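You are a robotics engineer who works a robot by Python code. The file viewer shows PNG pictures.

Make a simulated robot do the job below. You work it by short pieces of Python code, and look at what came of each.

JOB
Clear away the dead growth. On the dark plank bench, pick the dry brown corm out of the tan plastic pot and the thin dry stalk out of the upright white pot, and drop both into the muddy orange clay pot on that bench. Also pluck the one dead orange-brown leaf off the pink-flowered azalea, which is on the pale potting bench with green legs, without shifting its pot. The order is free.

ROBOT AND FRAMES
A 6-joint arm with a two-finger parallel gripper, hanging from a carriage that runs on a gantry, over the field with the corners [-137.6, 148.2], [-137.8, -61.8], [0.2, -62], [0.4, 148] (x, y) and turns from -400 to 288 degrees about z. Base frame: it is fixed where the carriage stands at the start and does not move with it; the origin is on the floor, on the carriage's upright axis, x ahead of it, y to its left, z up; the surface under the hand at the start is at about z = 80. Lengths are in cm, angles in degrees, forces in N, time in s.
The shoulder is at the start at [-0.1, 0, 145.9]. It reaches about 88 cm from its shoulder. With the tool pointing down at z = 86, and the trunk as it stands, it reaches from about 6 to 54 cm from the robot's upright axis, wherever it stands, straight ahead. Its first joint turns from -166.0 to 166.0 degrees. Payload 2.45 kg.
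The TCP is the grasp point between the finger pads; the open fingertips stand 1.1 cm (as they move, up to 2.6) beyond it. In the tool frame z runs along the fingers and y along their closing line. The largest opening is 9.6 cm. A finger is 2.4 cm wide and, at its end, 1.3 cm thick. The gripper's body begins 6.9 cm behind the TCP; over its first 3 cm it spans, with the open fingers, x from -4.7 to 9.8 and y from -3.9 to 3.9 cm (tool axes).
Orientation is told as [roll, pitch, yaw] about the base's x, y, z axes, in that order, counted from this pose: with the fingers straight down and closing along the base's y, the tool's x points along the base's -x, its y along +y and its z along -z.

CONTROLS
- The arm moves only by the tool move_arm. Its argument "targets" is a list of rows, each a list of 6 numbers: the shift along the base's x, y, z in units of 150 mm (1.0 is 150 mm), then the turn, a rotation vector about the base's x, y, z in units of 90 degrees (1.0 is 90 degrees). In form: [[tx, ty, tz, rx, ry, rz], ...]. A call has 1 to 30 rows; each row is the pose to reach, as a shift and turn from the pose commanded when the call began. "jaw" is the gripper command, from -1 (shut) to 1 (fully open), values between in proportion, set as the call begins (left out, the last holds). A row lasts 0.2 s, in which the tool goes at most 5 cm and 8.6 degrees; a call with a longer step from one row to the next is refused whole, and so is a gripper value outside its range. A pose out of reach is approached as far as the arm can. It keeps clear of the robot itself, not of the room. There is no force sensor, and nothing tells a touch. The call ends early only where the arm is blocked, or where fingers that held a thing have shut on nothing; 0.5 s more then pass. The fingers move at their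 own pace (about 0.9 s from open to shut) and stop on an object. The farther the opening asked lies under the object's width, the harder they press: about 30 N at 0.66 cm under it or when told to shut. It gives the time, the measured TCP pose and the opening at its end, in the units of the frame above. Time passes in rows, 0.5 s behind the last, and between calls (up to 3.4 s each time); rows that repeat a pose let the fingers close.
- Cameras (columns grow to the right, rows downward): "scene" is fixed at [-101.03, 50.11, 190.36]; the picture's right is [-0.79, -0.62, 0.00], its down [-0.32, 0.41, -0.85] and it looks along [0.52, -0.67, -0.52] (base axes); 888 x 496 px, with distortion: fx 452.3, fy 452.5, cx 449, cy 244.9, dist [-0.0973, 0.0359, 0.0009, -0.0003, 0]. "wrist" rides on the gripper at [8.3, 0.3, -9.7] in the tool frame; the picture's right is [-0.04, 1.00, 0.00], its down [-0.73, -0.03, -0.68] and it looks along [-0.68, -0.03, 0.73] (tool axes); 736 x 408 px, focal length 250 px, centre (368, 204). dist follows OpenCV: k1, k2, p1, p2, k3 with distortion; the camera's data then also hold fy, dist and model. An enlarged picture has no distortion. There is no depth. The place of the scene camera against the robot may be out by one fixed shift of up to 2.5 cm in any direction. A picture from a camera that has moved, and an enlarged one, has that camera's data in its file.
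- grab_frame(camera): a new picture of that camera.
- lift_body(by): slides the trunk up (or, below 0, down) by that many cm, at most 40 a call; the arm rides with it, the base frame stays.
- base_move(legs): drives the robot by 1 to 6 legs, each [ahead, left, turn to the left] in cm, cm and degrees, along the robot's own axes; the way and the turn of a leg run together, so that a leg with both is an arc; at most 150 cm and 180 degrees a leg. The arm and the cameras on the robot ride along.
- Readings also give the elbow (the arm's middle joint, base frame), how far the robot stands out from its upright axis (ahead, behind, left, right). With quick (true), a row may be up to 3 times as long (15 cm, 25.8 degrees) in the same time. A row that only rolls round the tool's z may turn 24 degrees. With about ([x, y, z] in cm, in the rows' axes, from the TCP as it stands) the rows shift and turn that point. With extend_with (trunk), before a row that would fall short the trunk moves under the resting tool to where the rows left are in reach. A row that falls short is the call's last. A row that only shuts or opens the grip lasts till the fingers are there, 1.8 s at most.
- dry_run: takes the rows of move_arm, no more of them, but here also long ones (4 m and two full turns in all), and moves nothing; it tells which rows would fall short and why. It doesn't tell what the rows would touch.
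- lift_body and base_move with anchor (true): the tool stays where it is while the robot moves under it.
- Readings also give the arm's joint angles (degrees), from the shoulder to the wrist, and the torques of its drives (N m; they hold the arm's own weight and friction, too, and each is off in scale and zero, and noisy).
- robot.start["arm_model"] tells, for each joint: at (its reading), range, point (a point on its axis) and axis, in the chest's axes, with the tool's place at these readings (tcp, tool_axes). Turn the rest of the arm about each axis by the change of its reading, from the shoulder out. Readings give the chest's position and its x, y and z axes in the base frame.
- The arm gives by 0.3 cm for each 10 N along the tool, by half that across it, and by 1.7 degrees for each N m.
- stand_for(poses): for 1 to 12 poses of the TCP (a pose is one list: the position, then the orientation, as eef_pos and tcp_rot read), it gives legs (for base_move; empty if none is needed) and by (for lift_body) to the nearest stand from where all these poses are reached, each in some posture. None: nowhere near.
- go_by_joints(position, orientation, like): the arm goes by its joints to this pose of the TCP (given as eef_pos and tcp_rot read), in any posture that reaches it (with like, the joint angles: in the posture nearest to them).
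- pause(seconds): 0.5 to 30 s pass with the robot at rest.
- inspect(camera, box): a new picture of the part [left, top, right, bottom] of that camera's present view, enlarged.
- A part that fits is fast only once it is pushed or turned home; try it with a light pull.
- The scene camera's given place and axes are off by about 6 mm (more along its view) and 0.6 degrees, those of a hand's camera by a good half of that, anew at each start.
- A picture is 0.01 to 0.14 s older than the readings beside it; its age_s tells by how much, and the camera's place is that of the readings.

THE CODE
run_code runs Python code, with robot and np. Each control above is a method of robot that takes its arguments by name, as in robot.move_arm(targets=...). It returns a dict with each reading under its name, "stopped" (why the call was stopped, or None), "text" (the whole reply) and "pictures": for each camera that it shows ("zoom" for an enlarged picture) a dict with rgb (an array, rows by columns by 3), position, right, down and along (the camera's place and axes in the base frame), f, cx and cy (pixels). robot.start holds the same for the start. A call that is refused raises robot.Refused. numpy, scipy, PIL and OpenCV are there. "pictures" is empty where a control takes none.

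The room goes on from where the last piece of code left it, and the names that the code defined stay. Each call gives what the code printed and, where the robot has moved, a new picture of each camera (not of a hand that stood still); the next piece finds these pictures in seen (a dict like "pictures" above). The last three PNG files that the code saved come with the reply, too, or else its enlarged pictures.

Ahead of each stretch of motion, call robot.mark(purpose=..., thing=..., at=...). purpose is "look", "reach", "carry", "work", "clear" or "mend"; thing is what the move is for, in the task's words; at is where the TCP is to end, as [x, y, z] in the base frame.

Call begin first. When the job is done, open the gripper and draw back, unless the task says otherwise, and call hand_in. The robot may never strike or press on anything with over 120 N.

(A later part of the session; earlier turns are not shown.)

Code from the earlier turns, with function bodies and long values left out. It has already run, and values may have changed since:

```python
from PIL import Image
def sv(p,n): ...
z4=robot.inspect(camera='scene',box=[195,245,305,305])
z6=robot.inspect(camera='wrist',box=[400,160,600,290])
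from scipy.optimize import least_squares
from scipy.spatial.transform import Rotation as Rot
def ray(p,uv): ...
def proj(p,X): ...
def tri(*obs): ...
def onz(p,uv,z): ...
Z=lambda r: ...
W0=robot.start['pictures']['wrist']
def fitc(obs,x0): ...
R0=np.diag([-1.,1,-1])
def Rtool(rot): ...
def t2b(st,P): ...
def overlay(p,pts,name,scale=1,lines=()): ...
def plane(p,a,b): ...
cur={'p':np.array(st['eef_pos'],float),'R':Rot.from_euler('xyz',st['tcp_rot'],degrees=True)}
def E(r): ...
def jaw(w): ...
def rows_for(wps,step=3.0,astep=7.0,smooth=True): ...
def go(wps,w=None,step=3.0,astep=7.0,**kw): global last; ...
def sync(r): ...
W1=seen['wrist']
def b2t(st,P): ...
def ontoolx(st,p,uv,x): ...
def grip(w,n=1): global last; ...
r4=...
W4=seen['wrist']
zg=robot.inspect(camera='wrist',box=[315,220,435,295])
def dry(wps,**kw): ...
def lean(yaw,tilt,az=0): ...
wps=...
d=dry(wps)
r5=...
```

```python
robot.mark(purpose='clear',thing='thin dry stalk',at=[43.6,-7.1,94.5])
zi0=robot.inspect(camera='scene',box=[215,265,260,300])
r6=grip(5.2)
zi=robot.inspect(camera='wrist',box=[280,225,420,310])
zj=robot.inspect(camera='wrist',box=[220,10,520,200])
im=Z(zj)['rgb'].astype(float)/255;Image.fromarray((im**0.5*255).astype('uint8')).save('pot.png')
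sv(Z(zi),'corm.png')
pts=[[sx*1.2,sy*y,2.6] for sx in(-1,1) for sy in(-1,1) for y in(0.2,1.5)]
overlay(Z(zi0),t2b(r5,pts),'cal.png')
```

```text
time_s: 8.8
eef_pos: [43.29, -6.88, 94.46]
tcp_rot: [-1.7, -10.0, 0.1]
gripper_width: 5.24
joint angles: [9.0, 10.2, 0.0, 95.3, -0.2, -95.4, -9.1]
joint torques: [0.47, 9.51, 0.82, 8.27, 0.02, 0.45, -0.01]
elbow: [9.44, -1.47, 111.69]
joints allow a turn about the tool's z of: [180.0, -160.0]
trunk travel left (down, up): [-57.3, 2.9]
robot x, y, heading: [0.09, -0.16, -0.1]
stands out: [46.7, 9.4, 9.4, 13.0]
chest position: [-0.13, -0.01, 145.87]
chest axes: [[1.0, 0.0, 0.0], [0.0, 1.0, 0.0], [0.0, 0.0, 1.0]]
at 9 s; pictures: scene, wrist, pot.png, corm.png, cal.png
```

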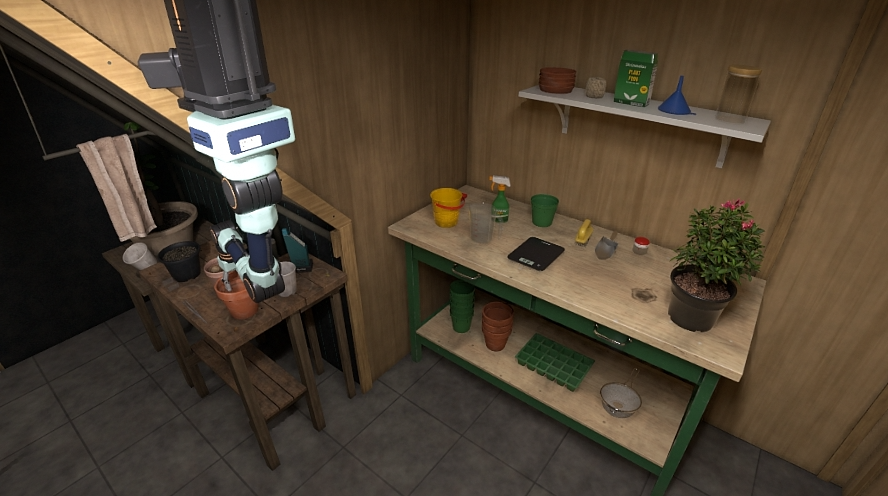

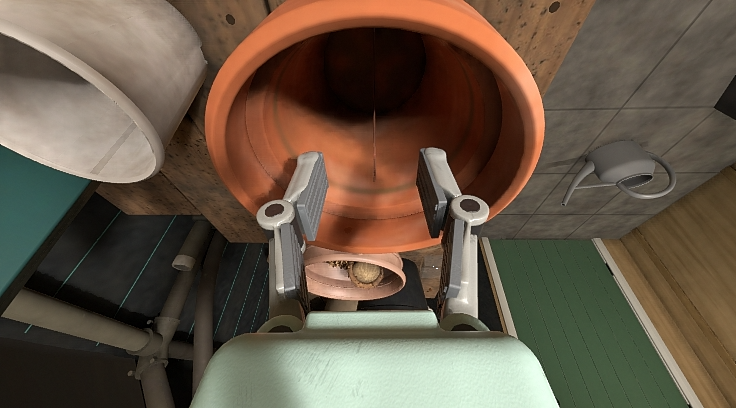

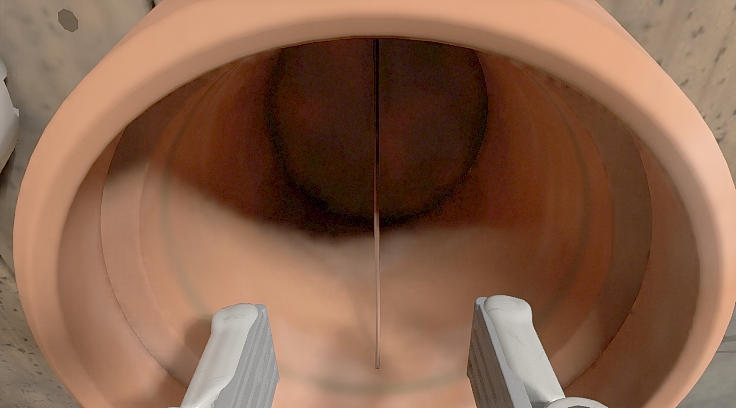

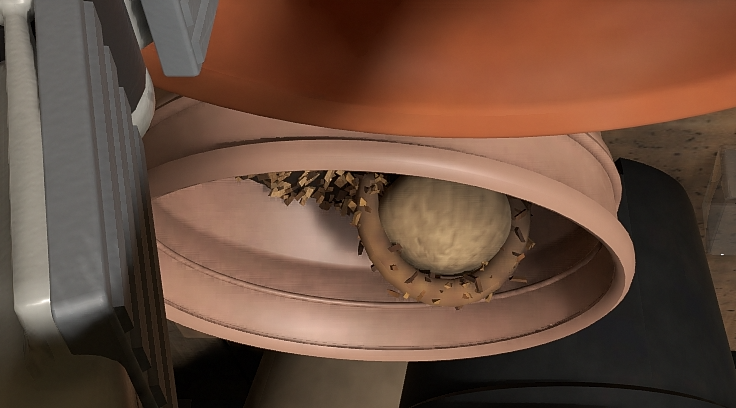

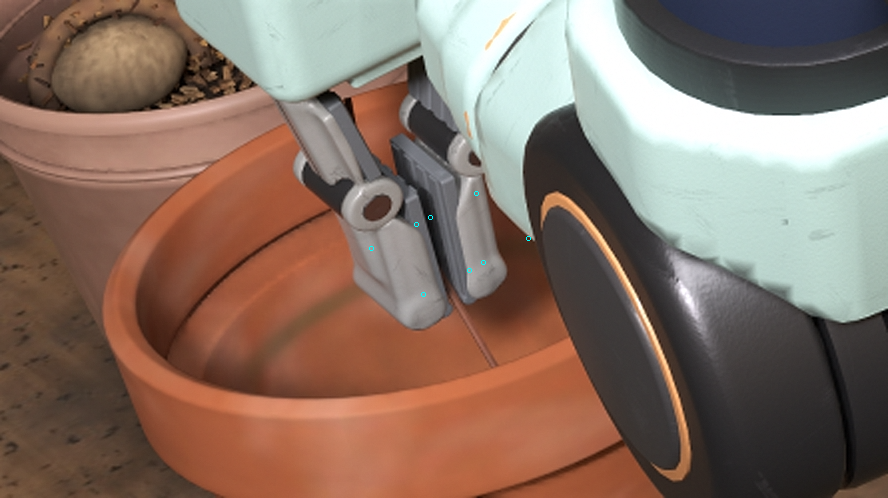

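```python
G=Z(zg);I=Z(zi)
def sh(p,s):
    q=dict(p);q['position']=np.array(p['position'])+s;return q
obs=[(Z(zi0),(459,309),t2b(r5,[1.2,0,2.6])[0]),(Z(z4),(632,201),np.array([45.2,-22.9,89.85]))]
f=lambda s:np.concatenate([np.cross(X-ray(sh(p,s),uv)[0],ray(p,uv)[1]) for p,uv,X in obs]+[s*0.1])
SS=least_squares(f,np.zeros(3)).x;print('shift',SS,f(SS).round(2))
print('corm',tri((G,(416,204)),(I,(446,221))),tri((G,(416,204)),(I,(446,221)),(sh(Z(zi0),SS),(119,64))))
print('tan',fitc([(I,[(150,170),(250,145),(350,139),(480,157),(580,196),(635,265),(600,320),(520,350),(410,361),(280,349),(180,320)]),(Z(z6),[(161,275),(180,320),(230,348),(290,358),(470,117),(520,145),(545,190)]),(G,[(210,292),(280,332),(380,349),(460,343),(515,329)]),(sh(Z(z4),SS),[(74,200),(100,152),(160,116),(240,99),(310,107),(346,150)])],[60,-12,90,5]))
print('ring top',tri((G,(418,277)),(I,(446,293))))
print('ring left',tri((G,(372,222)),(I,(368,222)),(sh(Z(zi0),SS),(186,30))))
C=tri((G,(416,204)),(I,(446,221)))[0]
for p,w in((G,97),(I,134),(Z(zi0),138)): print(w/p['f']*((C-p['position'])@p['along']))
for n,p,b in(('a.png',G,(330,130,510,310)),('b.png',I,(330,140,560,330)),('c.png',Z(z4),(90,130,250,260))):
    Image.fromarray(p['rgb']).crop(b).resize(((b[2]-b[0])*4,(b[3]-b[1])*4),Image.LANCZOS).save(n)
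```

```text
shift [ 0.83933108 -0.94360748  0.41241028] [ 0.05 -0.04  0.09 -0.04  0.04 -0.09  0.08 -0.09  0.04]
corm (array([63.0431185 , -8.19095326, 90.43992632]), [np.float64(0.04), np.float64(0.04)]) (array([63.2029767 , -8.09895193, 90.26518855]), [np.float64(0.0), np.float64(0.16), np.float64(0.16)])
tan (array([60.93, -9.79, 92.59,  6.45]), array([ 0.26,  0.4 ,  0.47,  0.29, -0.03, -0.33, -0.05,  0.31,  0.46,
        0.23, -0.05, -0.27, -0.19, -0.1 ,  0.07, -0.14, -0.36, -0.43,
       -0.01,  0.23,  0.24,  0.11, -0.01, -0.14, -0.2 , -0.05, -0.27,
       -0.45,  0.01]))
ring top (array([63.41855483, -8.06774628, 92.34137023]), [np.float64(0.14), np.float64(0.14)])
ring left (array([62.7658878 , -9.85420966, 90.90183658]), [np.float64(0.65), np.float64(0.37), np.float64(0.37)])
2.742016429171004
3.4444809945575017
3.915191049809894
at 9 s; pictures: a.png, b.png, c.png
```

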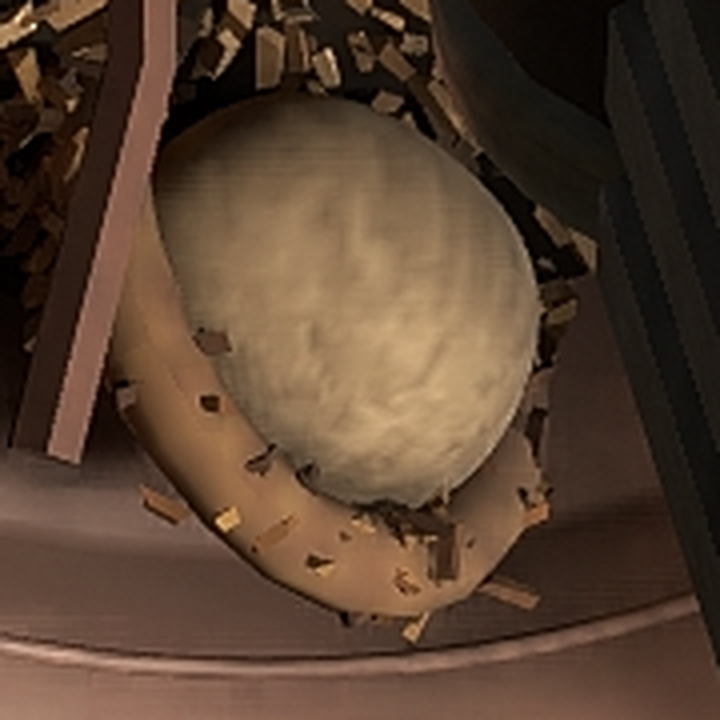

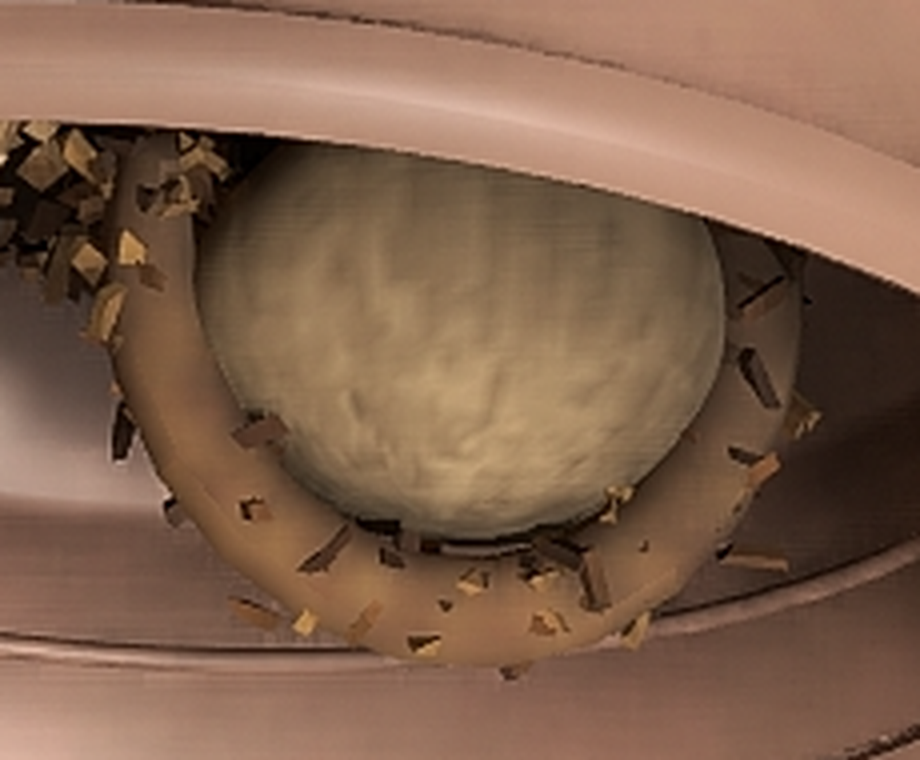

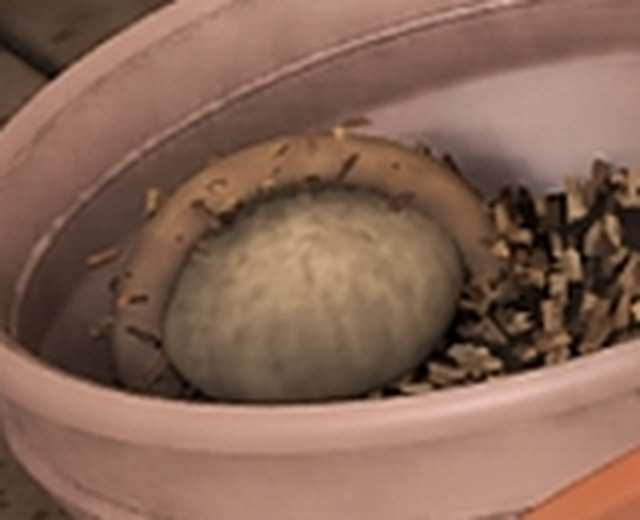

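```python
cv=lambda b,pts:[(b[0]+(u+.5)/4-.5,b[1]+(v+.5)/4-.5) for u,v in pts]
bG=(330,130);bI=(330,140);bS=(90,130)
SC=sh(Z(z4),SS)
ringobs=[(G,cv(bG,[(135,270),(160,380),(220,470),(300,540),(390,568),(460,545),(510,480)])),
(I,cv(bI,[(160,170),(155,300),(195,420),(280,530),(380,592),(480,607),(600,570),(700,470),(760,350),(765,270)])),
(SC,cv(bS,[(135,350),(145,280),(195,210),(260,172),(330,157),(410,180),(470,235),(488,280)]))]
bodyobs=[(G,cv(bG,[(160,150),(220,108),(310,95),(410,122),(490,190),(535,280),(530,380),(490,460),(430,502),(370,505)])),
(I,cv(bI,[(290,150),(230,200),(198,280),(225,380),(300,480),(400,532),(480,538),(600,505),(690,420),(724,320),(712,230)])),
(SC,cv(bS,[(163,335),(180,280),(240,215),(320,190),(400,200),(455,245),(465,295),(430,355),(360,392),(200,390)]))]
def ringpts(q,n=720):
    az,t=np.radians(q[3:5]);u=np.array([np.cos(az),np.sin(az),0]);nn=np.array([np.sin(az),-np.cos(az),0]);v=np.cos(t)*np.array([0,0,1.])+np.sin(t)*nn
    a=np.linspace(0,2*np.pi,n);return q[:3]+np.outer(np.cos(a)*q[5],u)+np.outer(np.sin(a)*q[6],v)
def res(q):
    P=ringpts(q[:7]);out=[]
    for k,(p,pts) in enumerate(ringobs):
        for uv in pts:
            o,d=ray(p,uv)
            if k==2:o=o+q[16:19]
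            out.append(np.linalg.norm(np.cross(P-o,d),axis=1).min())
    c=q[7:10];ax=q[10:13];R=Rot.from_euler('xyz',q[13:16],degrees=True).as_matrix()
    for k,(p,pts) in enumerate(bodyobs):
        for uv in pts:
            o,d=ray(p,uv)
            if k==2:o=o+q[16:19]
            o=(o-c)@R/ax;d=d@R/ax;d/=np.linalg.norm(d);out.append(1.5*(np.linalg.norm(np.cross(o,d))-1))
    return np.r_[out,q[16:19]*0.1,q[13:15]*0.002]
r=least_squares(res,np.array([63.3,-8.1,90.2,70,0,2.2,2, 63.1,-8.1,90.3,1.9,1.2,1.5,0,0,70,0,0,0.]));Q=r.x
print(Q.round(2),np.abs(r.fun).max())
```

```text
[ 6.325e+01 -8.190e+00  8.990e+01  7.618e+01  8.180e+00  2.040e+00
  2.250e+00  6.316e+01 -8.190e+00  9.031e+01  1.740e+00  1.230e+00
  1.420e+00 -4.230e+00  7.570e+00  6.960e+01  5.000e-02 -2.200e-01
  1.700e-01] 0.07971102397254166
at 9 s; pictures: none, as the robot has not moved
```

```python
np.set_printoptions(suppress=True,precision=2)
robot.mark(purpose='reach',thing='dry brown corm',at=[63.1,-8.3,91.5])
wps=[([43.8,-7.1,98],lean(6,10,-10)),([47,-7.4,100],lean(20,11,-10)),([58,-8.0,100],lean(60,12,-10)),([62.3,-8.3,98.0],lean(74,12,-10))]
d=dry(wps,astep=8)
if 'every row' in d['text']:
    r7=go(wps,w=4.2,astep=8)
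    zk=robot.inspect(camera='wrist',box=[180,0,560,230])
    zl=robot.inspect(camera='scene',box=[180,230,280,300])
```

```text
every row is in reach
time_s: 11.5
eef_pos: [61.96, -8.16, 98.2]
tcp_rot: [-11.9, -1.3, 74.1]
gripper_width: 4.26
joint angles: [7.2, 45.2, 0.0, 44.7, -0.6, -77.9, -81.1]
joint torques: [-0.42, 16.26, 0.48, 9.32, -0.14, 0.73, 0.01]
elbow: [27.33, -3.01, 123.94]
joints allow a turn about the tool's z of: [250.0, -90.0]
trunk travel left (down, up): [-57.3, 2.9]
robot x, y, heading: [0.09, -0.16, -0.1]
stands out: [66.2, 9.4, 9.4, 18.3]
chest position: [-0.13, -0.01, 145.87]
chest axes: [[1.0, 0.0, -0.0001], [0.0, 1.0, 0.0], [0.0001, 0.0, 1.0]]
at 11 s; pictures: scene, wrist, 037_zoom.png, 038_zoom.png
```

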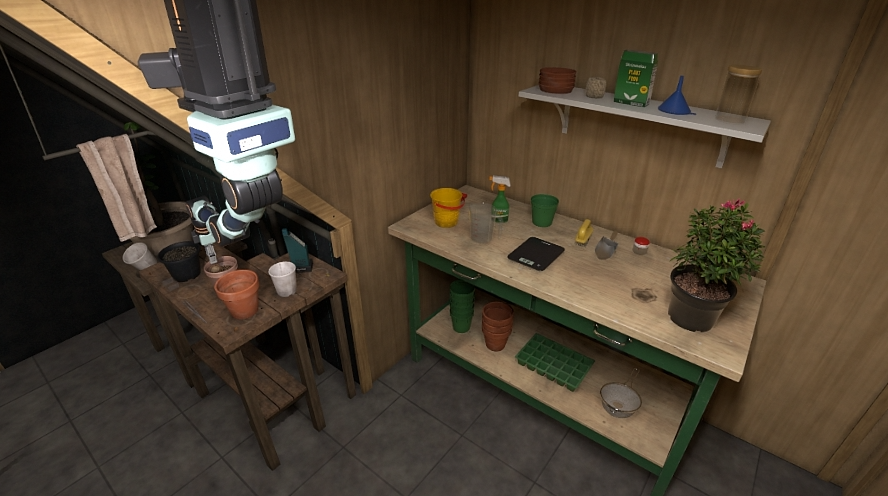

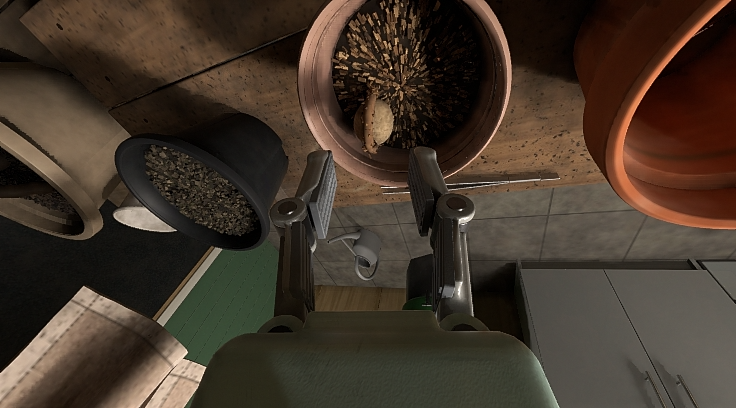

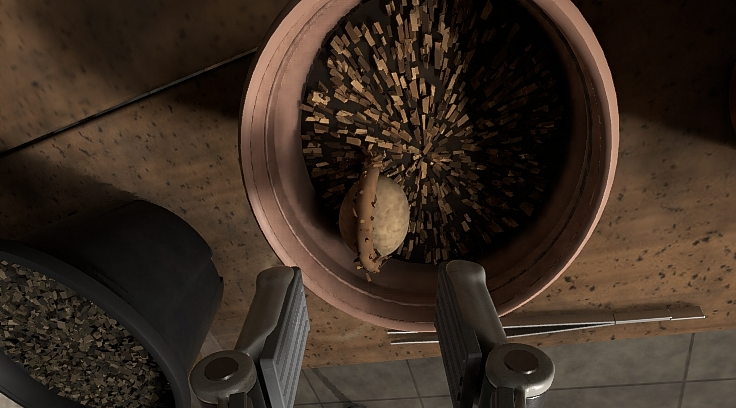

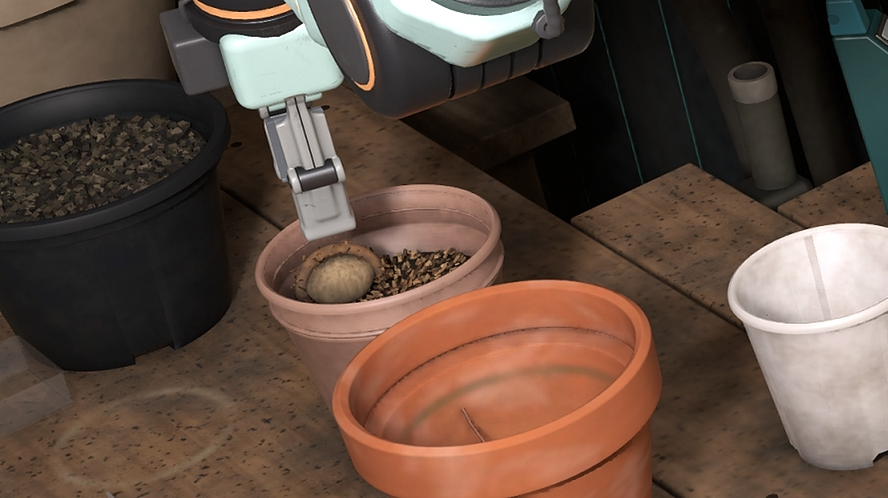

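```python
K=Z(zk)
zm=robot.inspect(camera='wrist',box=[305,80,445,165]);M=Z(zm)
Image.fromarray(((M['rgb']/255.)**0.6*255).astype('uint8')).resize((1472,816),Image.LANCZOS).save('m.png')
print('corm',tri((G,(416,204)),(I,(446,221)),(K,(375,217))))
print('tan',fitc([(I,[(635,265),(600,320),(520,350),(410,361),(280,349),(180,320)]),(G,[(210,292),(280,332),(380,349),(460,343),(515,329)]),(K,[(241,130),(258,55),(292,2),(252,215),(320,300),(410,331),(520,308),(580,250),(619,140),(605,60),(572,3)])],[60,-12,90,5]))
c=np.array([60.9,-9.8])
for uv in [(250,130),(262,215),(330,292),(410,320)]: print(onz(K,uv,92.4))
for uv in [(302,120),(312,180),(420,264),(500,240),(570,120)]: print(onz(K,uv,88.0))
overlay(K,[],'k.png',2,[ringpts(Q[:7],60)])
```

```text
corm (array([63.18, -8.31, 90.32]), [np.float64(0.17), np.float64(0.16), np.float64(0.3)])
tan (array([60.97, -9.96, 92.78,  6.14]), array([ 0.17,  0.09,  0.17,  0.12, -0.17, -0.36, -0.01,  0.21,  0.26,
        0.19,  0.13, -0.13,  0.03,  0.13, -0.13, -0.28, -0.41, -0.23,
       -0.2 ,  0.05,  0.14,  0.22]))
[ 65.71 -13.39  92.4 ]
[ 66.76 -10.56  92.4 ]
[65.41 -6.72 92.4 ]
[62.4  -4.71 92.4 ]
[ 65.69 -12.43  88.  ]
[ 66.28 -10.    88.  ]
[62.48 -4.79 88.  ]
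[58.59 -5.3  88.  ]
[55.56 -9.67 88.  ]
at 11 s; pictures: m.png, k.png
```

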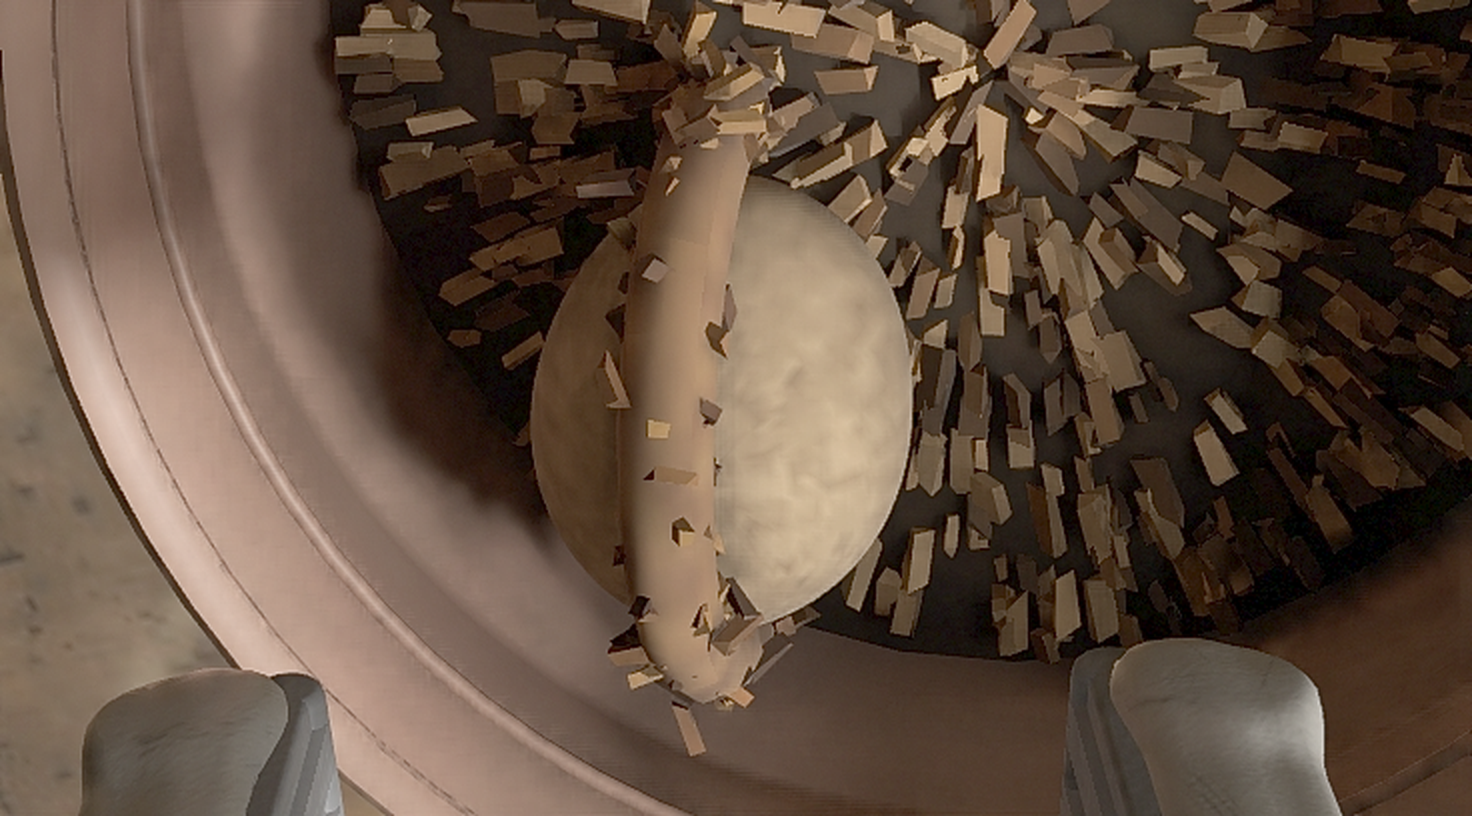

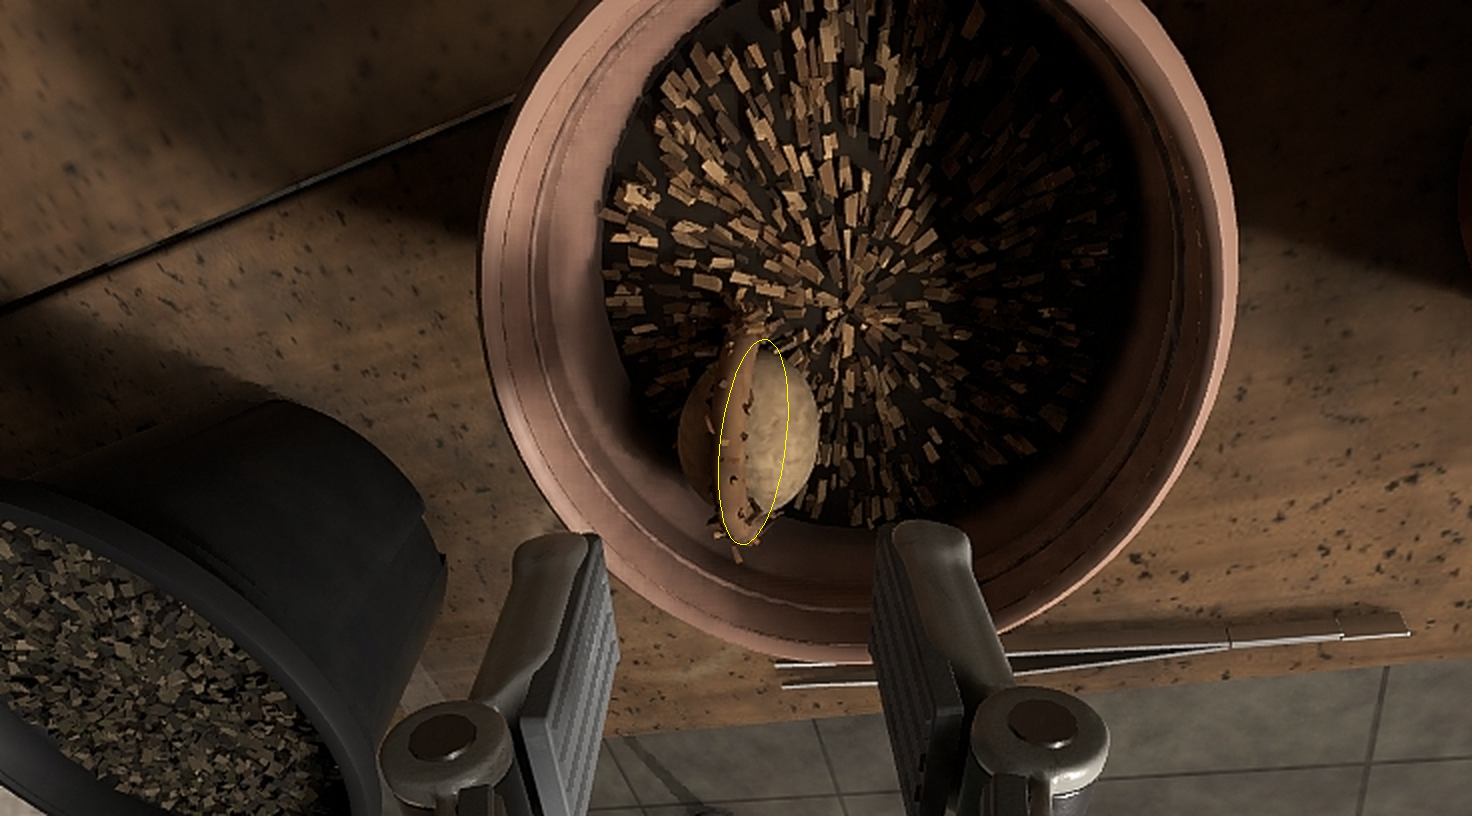

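```python
C=onz(M,(361,202),90.3);print(C,190/M['f']*((C-M['position'])@M['along']))
Rg=lean(70,10,-10);T=Rg.as_matrix()@R0
Pg=C-T@np.array([-0.35,-0.05,1.75]);print(Pg)
for sx in(-1,1):
  for sy in(-1,1):
    q=Pg+T@np.array([sx*1.2,sy*3.1,2.5]);print(q,np.hypot(q[0]-61,q[1]+10))
robot.mark(purpose='reach',thing='dry brown corm',at=[float(a) for a in Pg])
wps=[([Pg[0]+0.1,Pg[1],97.5],Rg)]
d=dry(wps)
if 'every row' in d['text']:
    r8=go(wps,w=3.6)
    zn=robot.inspect(camera='wrist',box=[270,60,480,190])
    print(onz(Z(zn),proj(Z(zn),C)[0],90.3),proj(Z(zn),C))
```

```text
[63.21 -8.65 90.3 ] 2.9015267554004334
[62.74 -8.91 92.  ]
[66.44 -8.9  90.11] 5.553395282559328
[60.71 -6.8  89.05] 3.21278715914845
[ 65.63 -11.16  90.04] 4.773102659829659
[59.89 -9.06 88.98] 1.4528768731730004
every row is in reach
time_s: 12.3
eef_pos: [62.73, -8.85, 97.66]
tcp_rot: [-9.8, -2.1, 70.3]
gripper_width: 3.63
joint angles: [7.9, 50.5, 0.0, 33.8, -0.1, -74.1, -78.0]
joint torques: [0.4, 16.88, 0.68, 8.89, 0.05, 0.39, -0.06]
elbow: [29.41, -4.11, 126.12]
joints allow a turn about the tool's z of: [250.0, -90.0]
trunk travel left (down, up): [-57.3, 2.9]
robot x, y, heading: [0.09, -0.16, -0.1]
stands out: [66.5, 9.4, 9.4, 18.9]
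chest position: [-0.13, -0.01, 145.87]
chest axes: [[1.0, 0.0, 0.0], [0.0, 1.0, 0.0], [0.0, 0.0, 1.0]]
[63.21 -8.64 90.3 ] [[381.61 217.88]]
at 12 s; pictures: scene, wrist, 043_zoom.png
```

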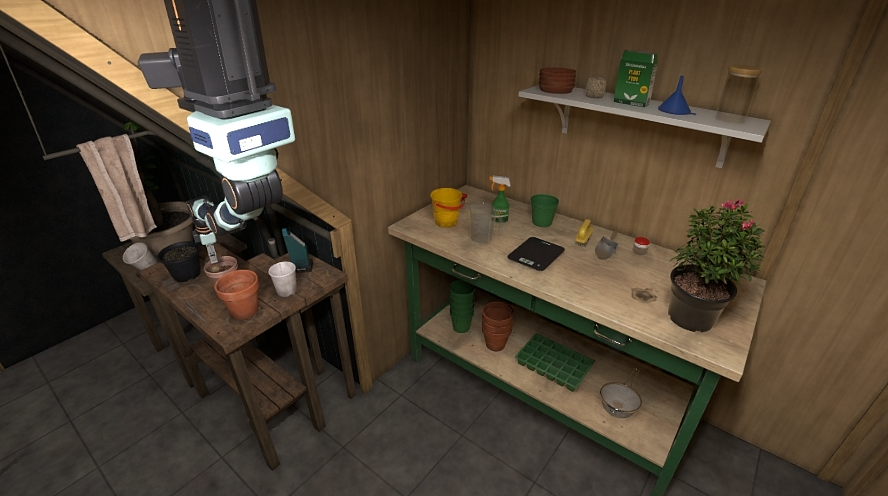

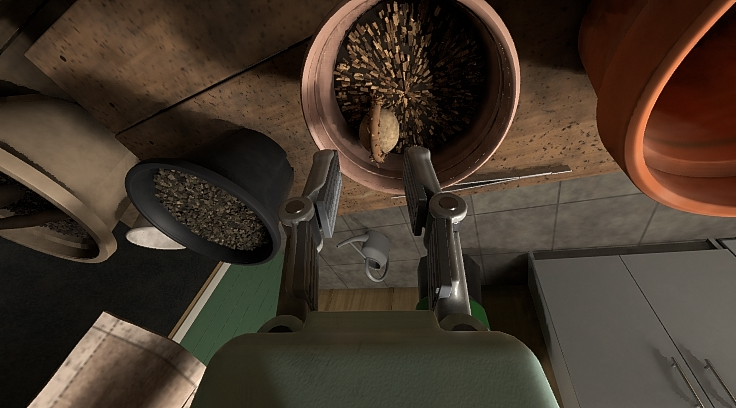

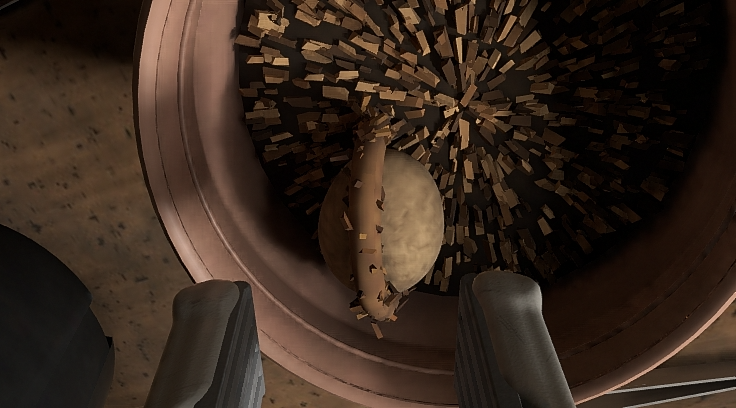

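```python
r9=robot.lift_body(by=-5.6);print(r9['text']);cur['p']=cur['p']+[0,0,-5.6]
zo=robot.inspect(camera='wrist',box=[250,90,490,250])
zp=robot.inspect(camera='scene',box=[180,230,280,300])
```

```text
time_s: 13.6
eef_pos: [62.85, -8.78, 92.51]
tcp_rot: [-9.7, -2.1, 70.3]
gripper_width: 3.85
joint angles: [8.0, 50.8, 0.0, 34.0, 0.1, -74.8, -78.1]
joint torques: [0.71, 12.2, 1.56, 4.31, -0.08, 1.54, 0.02]
elbow: [29.4, -4.11, 120.89]
trunk travel left (down, up): [-51.7, 8.5]
robot x, y, heading: [0.09, -0.16, -0.1]
stands out: [66.7, 9.4, 9.4, 19.0]
chest position: [0.01, 0.01, 140.3]
chest axes: [[1.0, 0.0, 0.0004], [0.0, 1.0, -0.0001], [-0.0004, 0.0001, 1.0]]
at 14 s; pictures: scene, wrist, 046_zoom.png, 047_zoom.png
```

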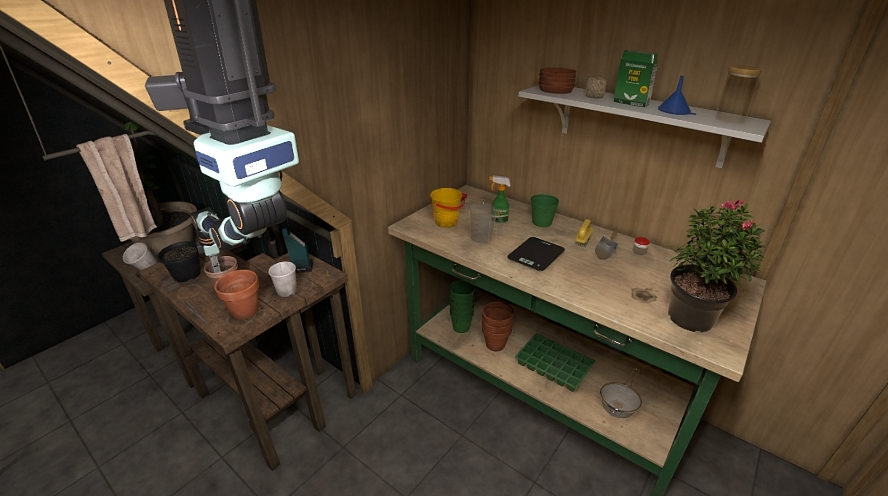

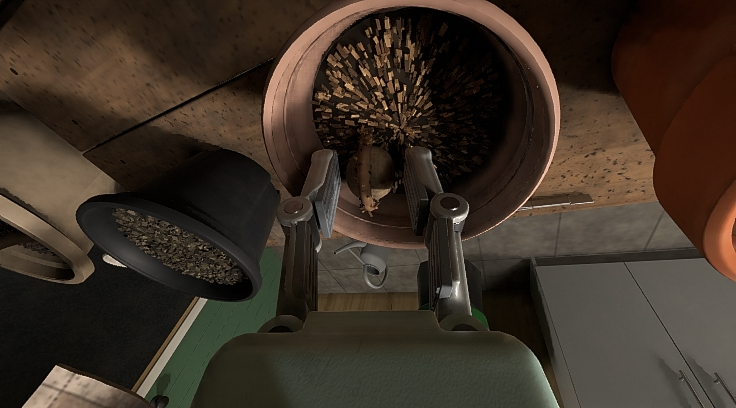

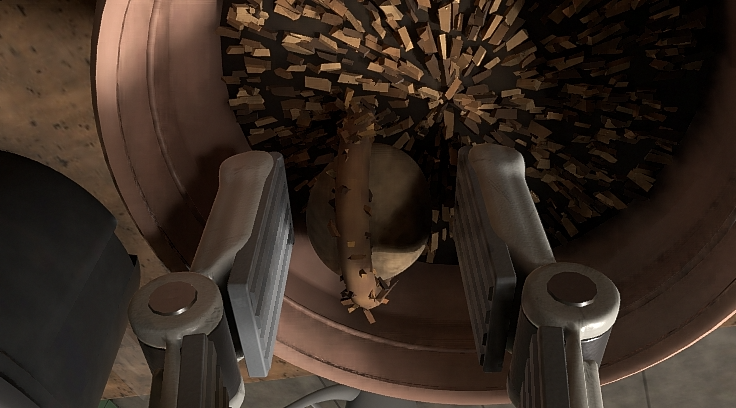

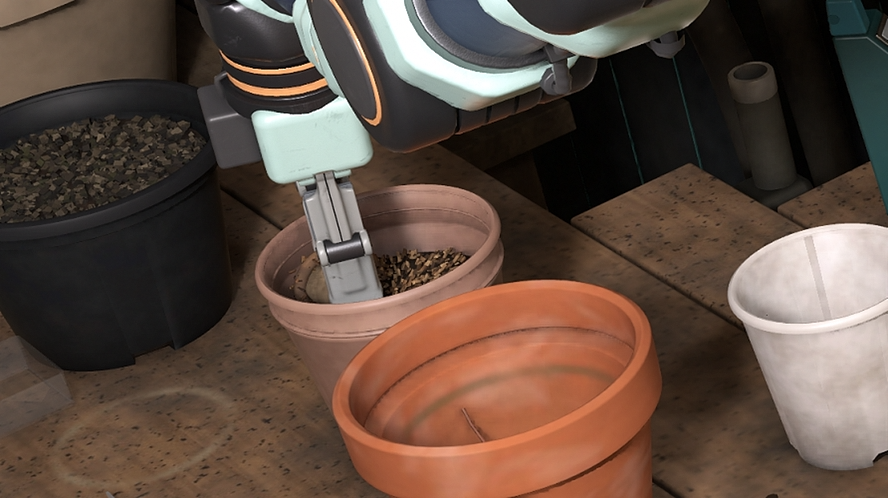

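```python
O=Z(zo);N=Z(zn)
for ob in ([(N,(381,221)),(O,(368,214))],[(K,(375,217)),(O,(368,214))],[(I,(446,221)),(O,(368,214))],[(G,(416,204)),(O,(368,214))],[(K,(375,217)),(N,(381,221)),(I,(446,221)),(G,(416,204)),(O,(368,214))]):
    X=tri(*ob);print(X,b2t(r9,X[0]))
print(123/O['f']*((X[0]-O['position'])@O['along']),126/N['f']*((X[0]-N['position'])@N['along']))
X=tri((N,(363,241)),(O,(351,244)));print('ring flake',X,b2t(r9,X[0]))
Image.fromarray(((O['rgb']/255.)**0.55*255).astype('uint8')).resize((1472,816),Image.LANCZOS).save('m.png')
```

```text
(array([63.11, -8.75, 90.68]), [np.float64(0.01), np.float64(0.01)]) [[-0.06  0.07  1.85]]
(array([63.  , -8.87, 90.88]), [np.float64(0.01), np.float64(0.01)]) [[0.1  0.1  1.63]]
(array([63.38, -8.29, 90.24]), [np.float64(0.13), np.float64(0.13)]) [[-0.56  0.06  2.31]]
(array([63.44, -8.09, 89.99]), [np.float64(0.15), np.float64(0.15)]) [[-0.76  0.11  2.56]]
(array([63.27, -8.36, 90.24]), [np.float64(0.22), np.float64(0.17), np.float64(0.22), np.float64(0.26), np.float64(0.08)]) [[-0.45  0.14  2.3 ]]
2.866658494574261 2.967929795719065
ring flake (array([63.21, -9.  , 91.97]), [np.float64(0.05), np.float64(0.05)]) [[ 0.11 -0.31  0.6 ]]
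at 14 s; pictures: m.png
```

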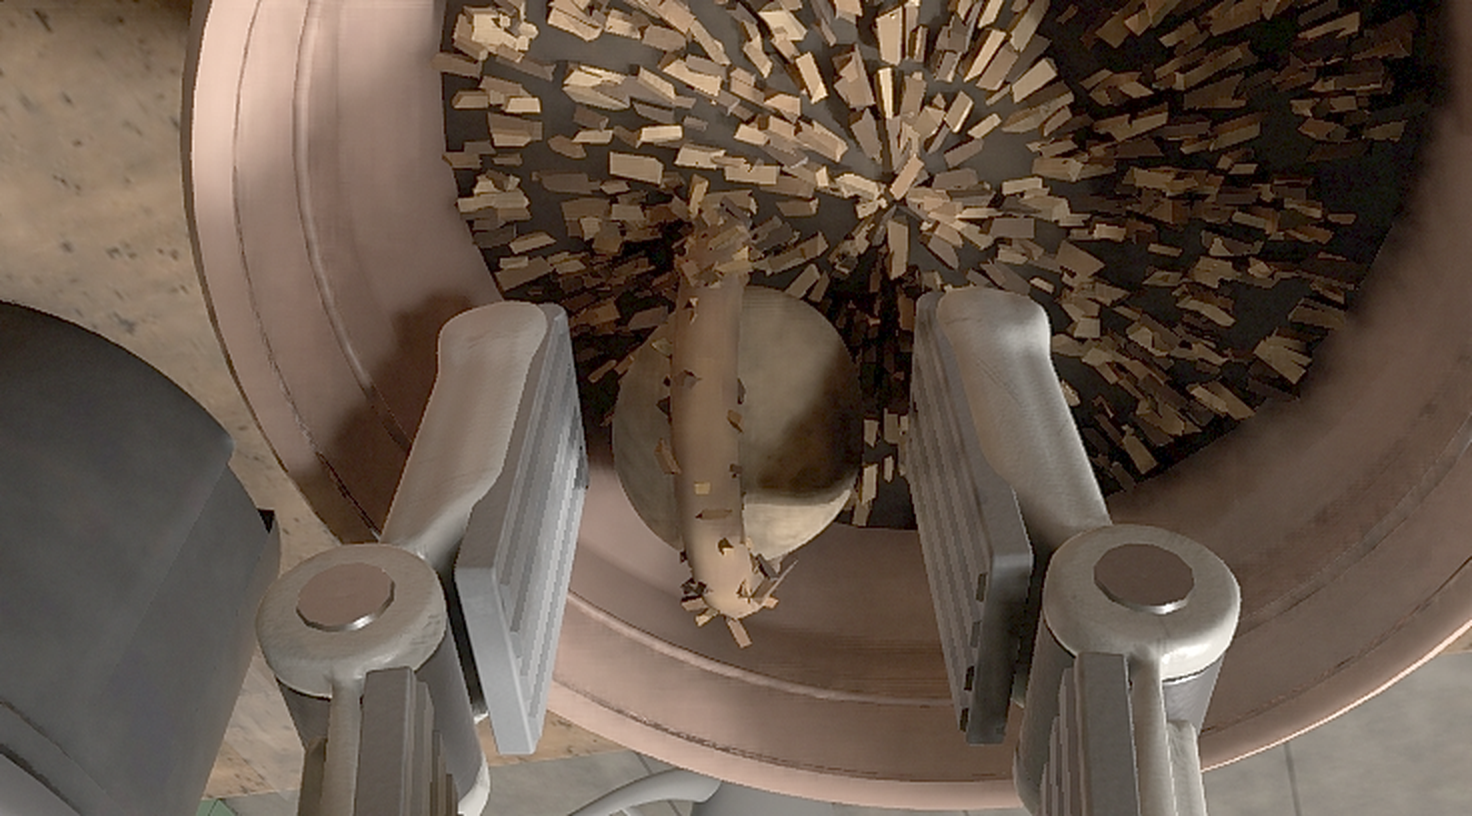

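```python
r10=robot.move_arm(targets=[[0,0,0.25/15,0,0,0]]*3,jaw=jaw(1.9));print(r10['text']);cur['p']=cur['p']+[0,0,0.25]
zq=robot.inspect(camera='wrist',box=[250,90,490,250])
```

```text
time_s: 14.3
eef_pos: [62.9, -8.66, 92.59]
tcp_rot: [-10.0, -2.1, 69.7]
gripper_width: 3.74
joint angles: [7.9, 50.4, 0.0, 34.9, 0.0, -75.3, -77.6]
joint torques: [0.28, 13.43, 1.07, 6.16, -0.18, 0.89, -0.05]
elbow: [28.97, -4.09, 120.46]
joints allow a turn about the tool's z of: [250.0, -90.0]
trunk travel left (down, up): [-51.7, 8.5]
robot x, y, heading: [0.1, -0.16, -0.1]
stands out: [66.6, 9.4, 9.4, 18.9]
chest position: [0.01, 0.02, 140.29]
chest axes: [[1.0, 0.0, 0.0003], [0.0, 1.0, 0.0], [-0.0003, 0.0, 1.0]]
at 14 s; pictures: scene, wrist, 050_zoom.png
```

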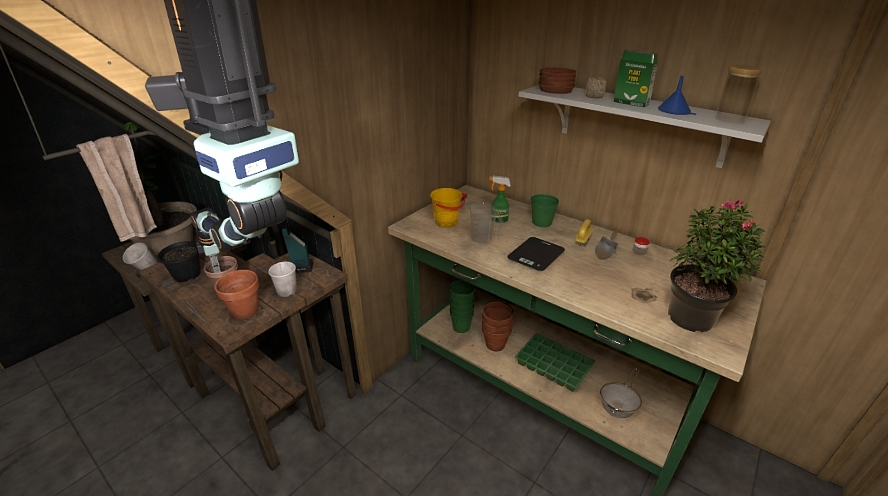

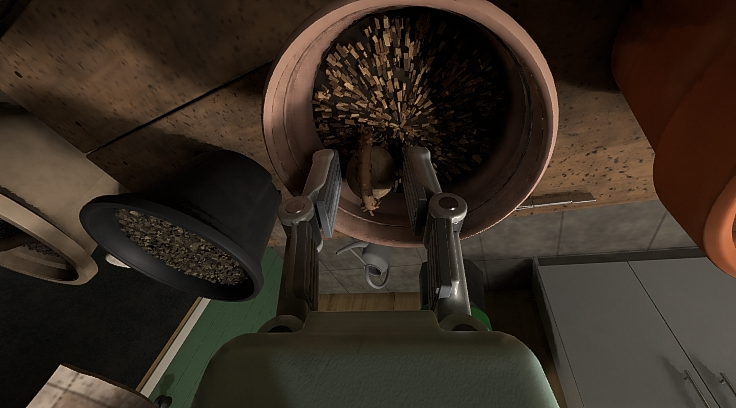

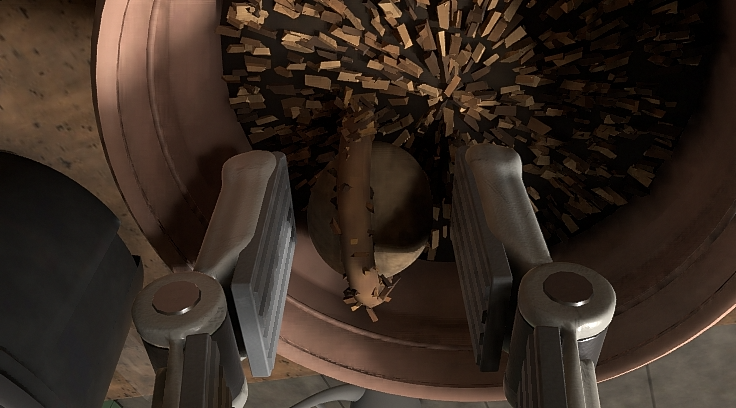

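```python
r11=robot.pause(seconds=0.5);print(r11['text'])
zq=robot.inspect(camera='wrist',box=[295,125,455,225])
Image.fromarray(((Z(zq)['rgb']/255.)**0.5*255).astype('uint8')).resize((1472,816),Image.LANCZOS).save('m.png')
zp=robot.inspect(camera='scene',box=[190,245,250,285]);sv(Z(zp),'s.png')
```

```text
time_s: 14.8
eef_pos: [62.9, -8.67, 92.59]
tcp_rot: [-10.0, -2.1, 69.7]
gripper_width: 3.74
joint angles: [7.9, 50.4, 0.0, 34.9, 0.0, -75.2, -77.6]
joint torques: [0.64, 13.3, 1.27, 6.01, -0.04, 0.71, 0.02]
elbow: [28.97, -4.09, 120.46]
trunk travel left (down, up): [-51.7, 8.5]
robot x, y, heading: [0.09, -0.16, -0.1]
stands out: [66.6, 9.4, 9.4, 18.9]
chest position: [0.01, 0.02, 140.29]
chest axes: [[1.0, 0.0, 0.0003], [0.0, 1.0, 0.0], [-0.0003, 0.0, 1.0]]
at 15 s; pictures: scene, wrist, m.png, s.png
```

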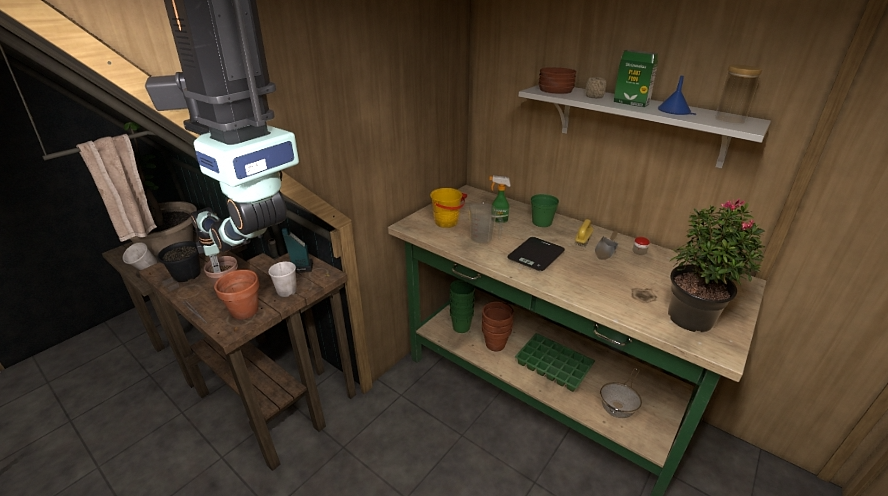

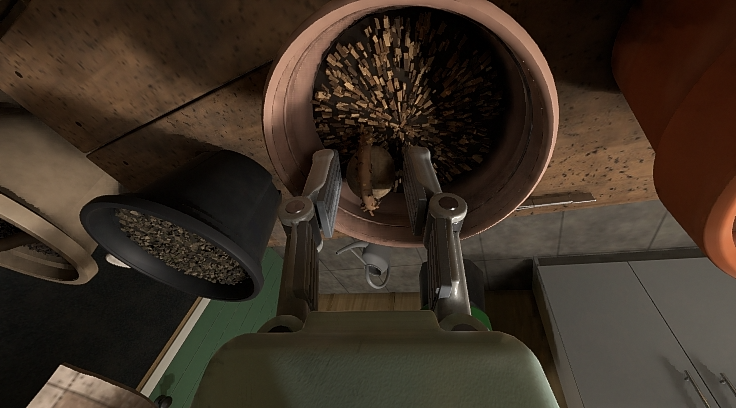

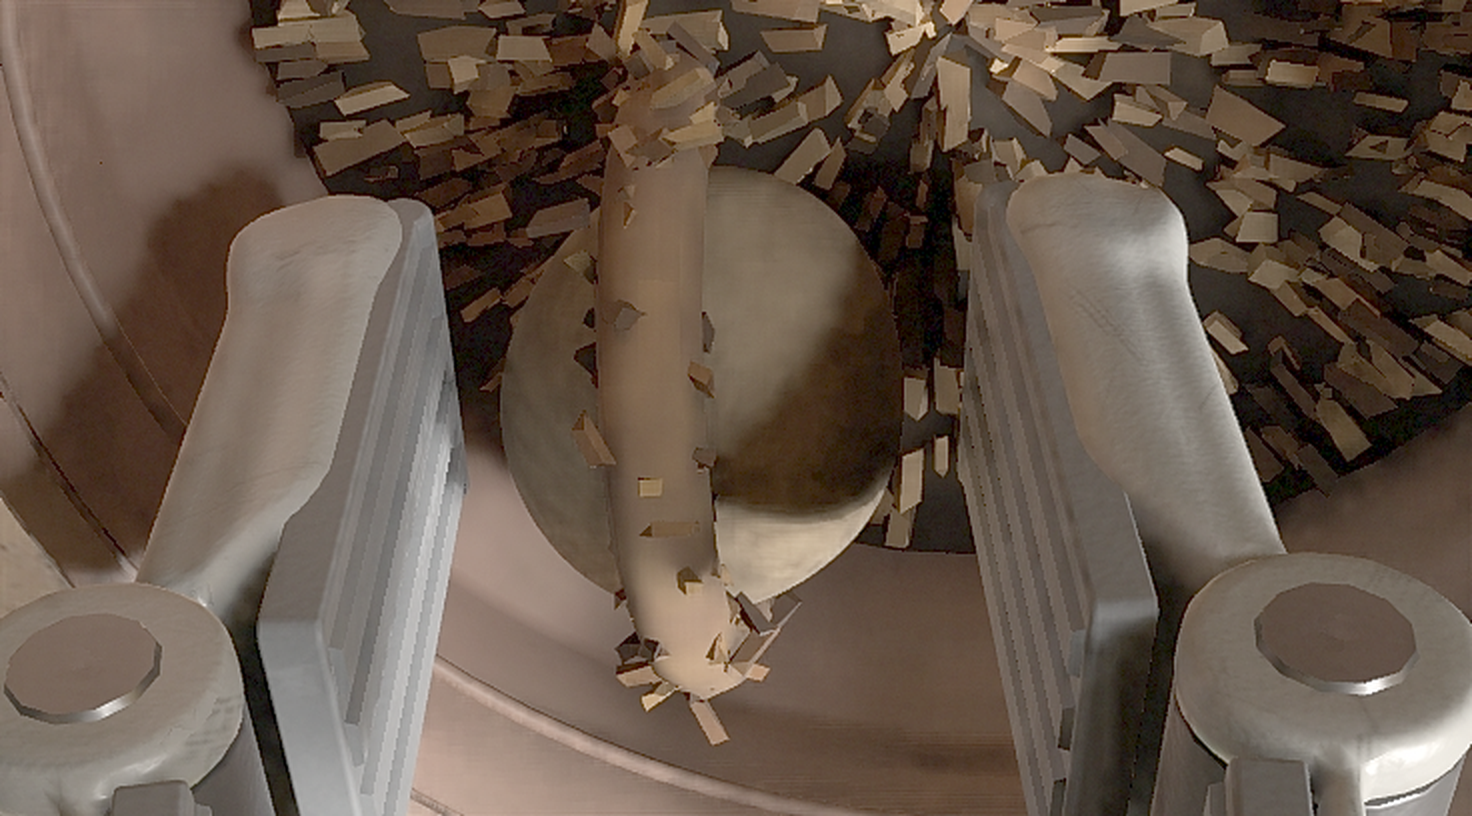

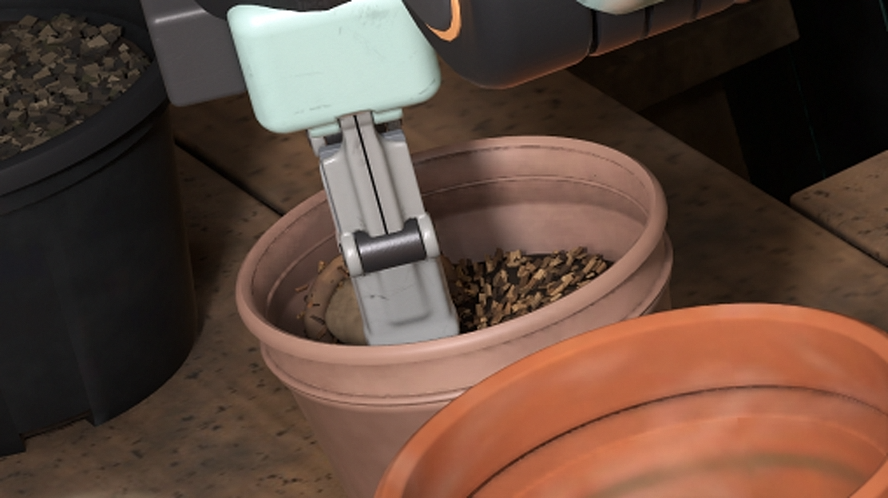

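```python
robot.mark(purpose='carry',thing='dry brown corm',at=[62.8,-8.9,99])
r12=robot.move_arm(targets=[[0,0,0.25/15,0,0,0],[0,0,0.5/15,0,0,0]]);print(r12['text']);cur['p']=cur['p']+[0,0,0.5]
zq2=robot.inspect(camera='wrist',box=[295,125,455,225])
Image.fromarray(((Z(zq2)['rgb']/255.)**0.5*255).astype('uint8')).resize((1472,816),Image.LANCZOS).save('m.png')
zp2=robot.inspect(camera='scene',box=[190,245,250,285]);sv(Z(zp2),'s.png')
```

```text
time_s: 16.0
eef_pos: [62.8, -8.7, 93.09]
tcp_rot: [-10.0, -2.0, 70.1]
gripper_width: 3.19
joint angles: [7.8, 50.1, 0.0, 36.5, -0.2, -76.5, -77.8]
joint torques: [1.05, 13.14, 0.87, 5.08, -0.08, 0.58, -0.02]
elbow: [29.1, -4.16, 120.45]
joints allow a turn about the tool's z of: [250.0, -90.0]
trunk travel left (down, up): [-51.7, 8.5]
robot x, y, heading: [0.09, -0.16, -0.1]
stands out: [66.4, 9.4, 9.4, 18.8]
chest position: [0.01, 0.02, 140.29]
chest axes: [[1.0, 0.0, 0.0004], [0.0, 1.0, 0.0], [-0.0004, 0.0, 1.0]]
at 16 s; pictures: scene, wrist, m.png, s.png
```

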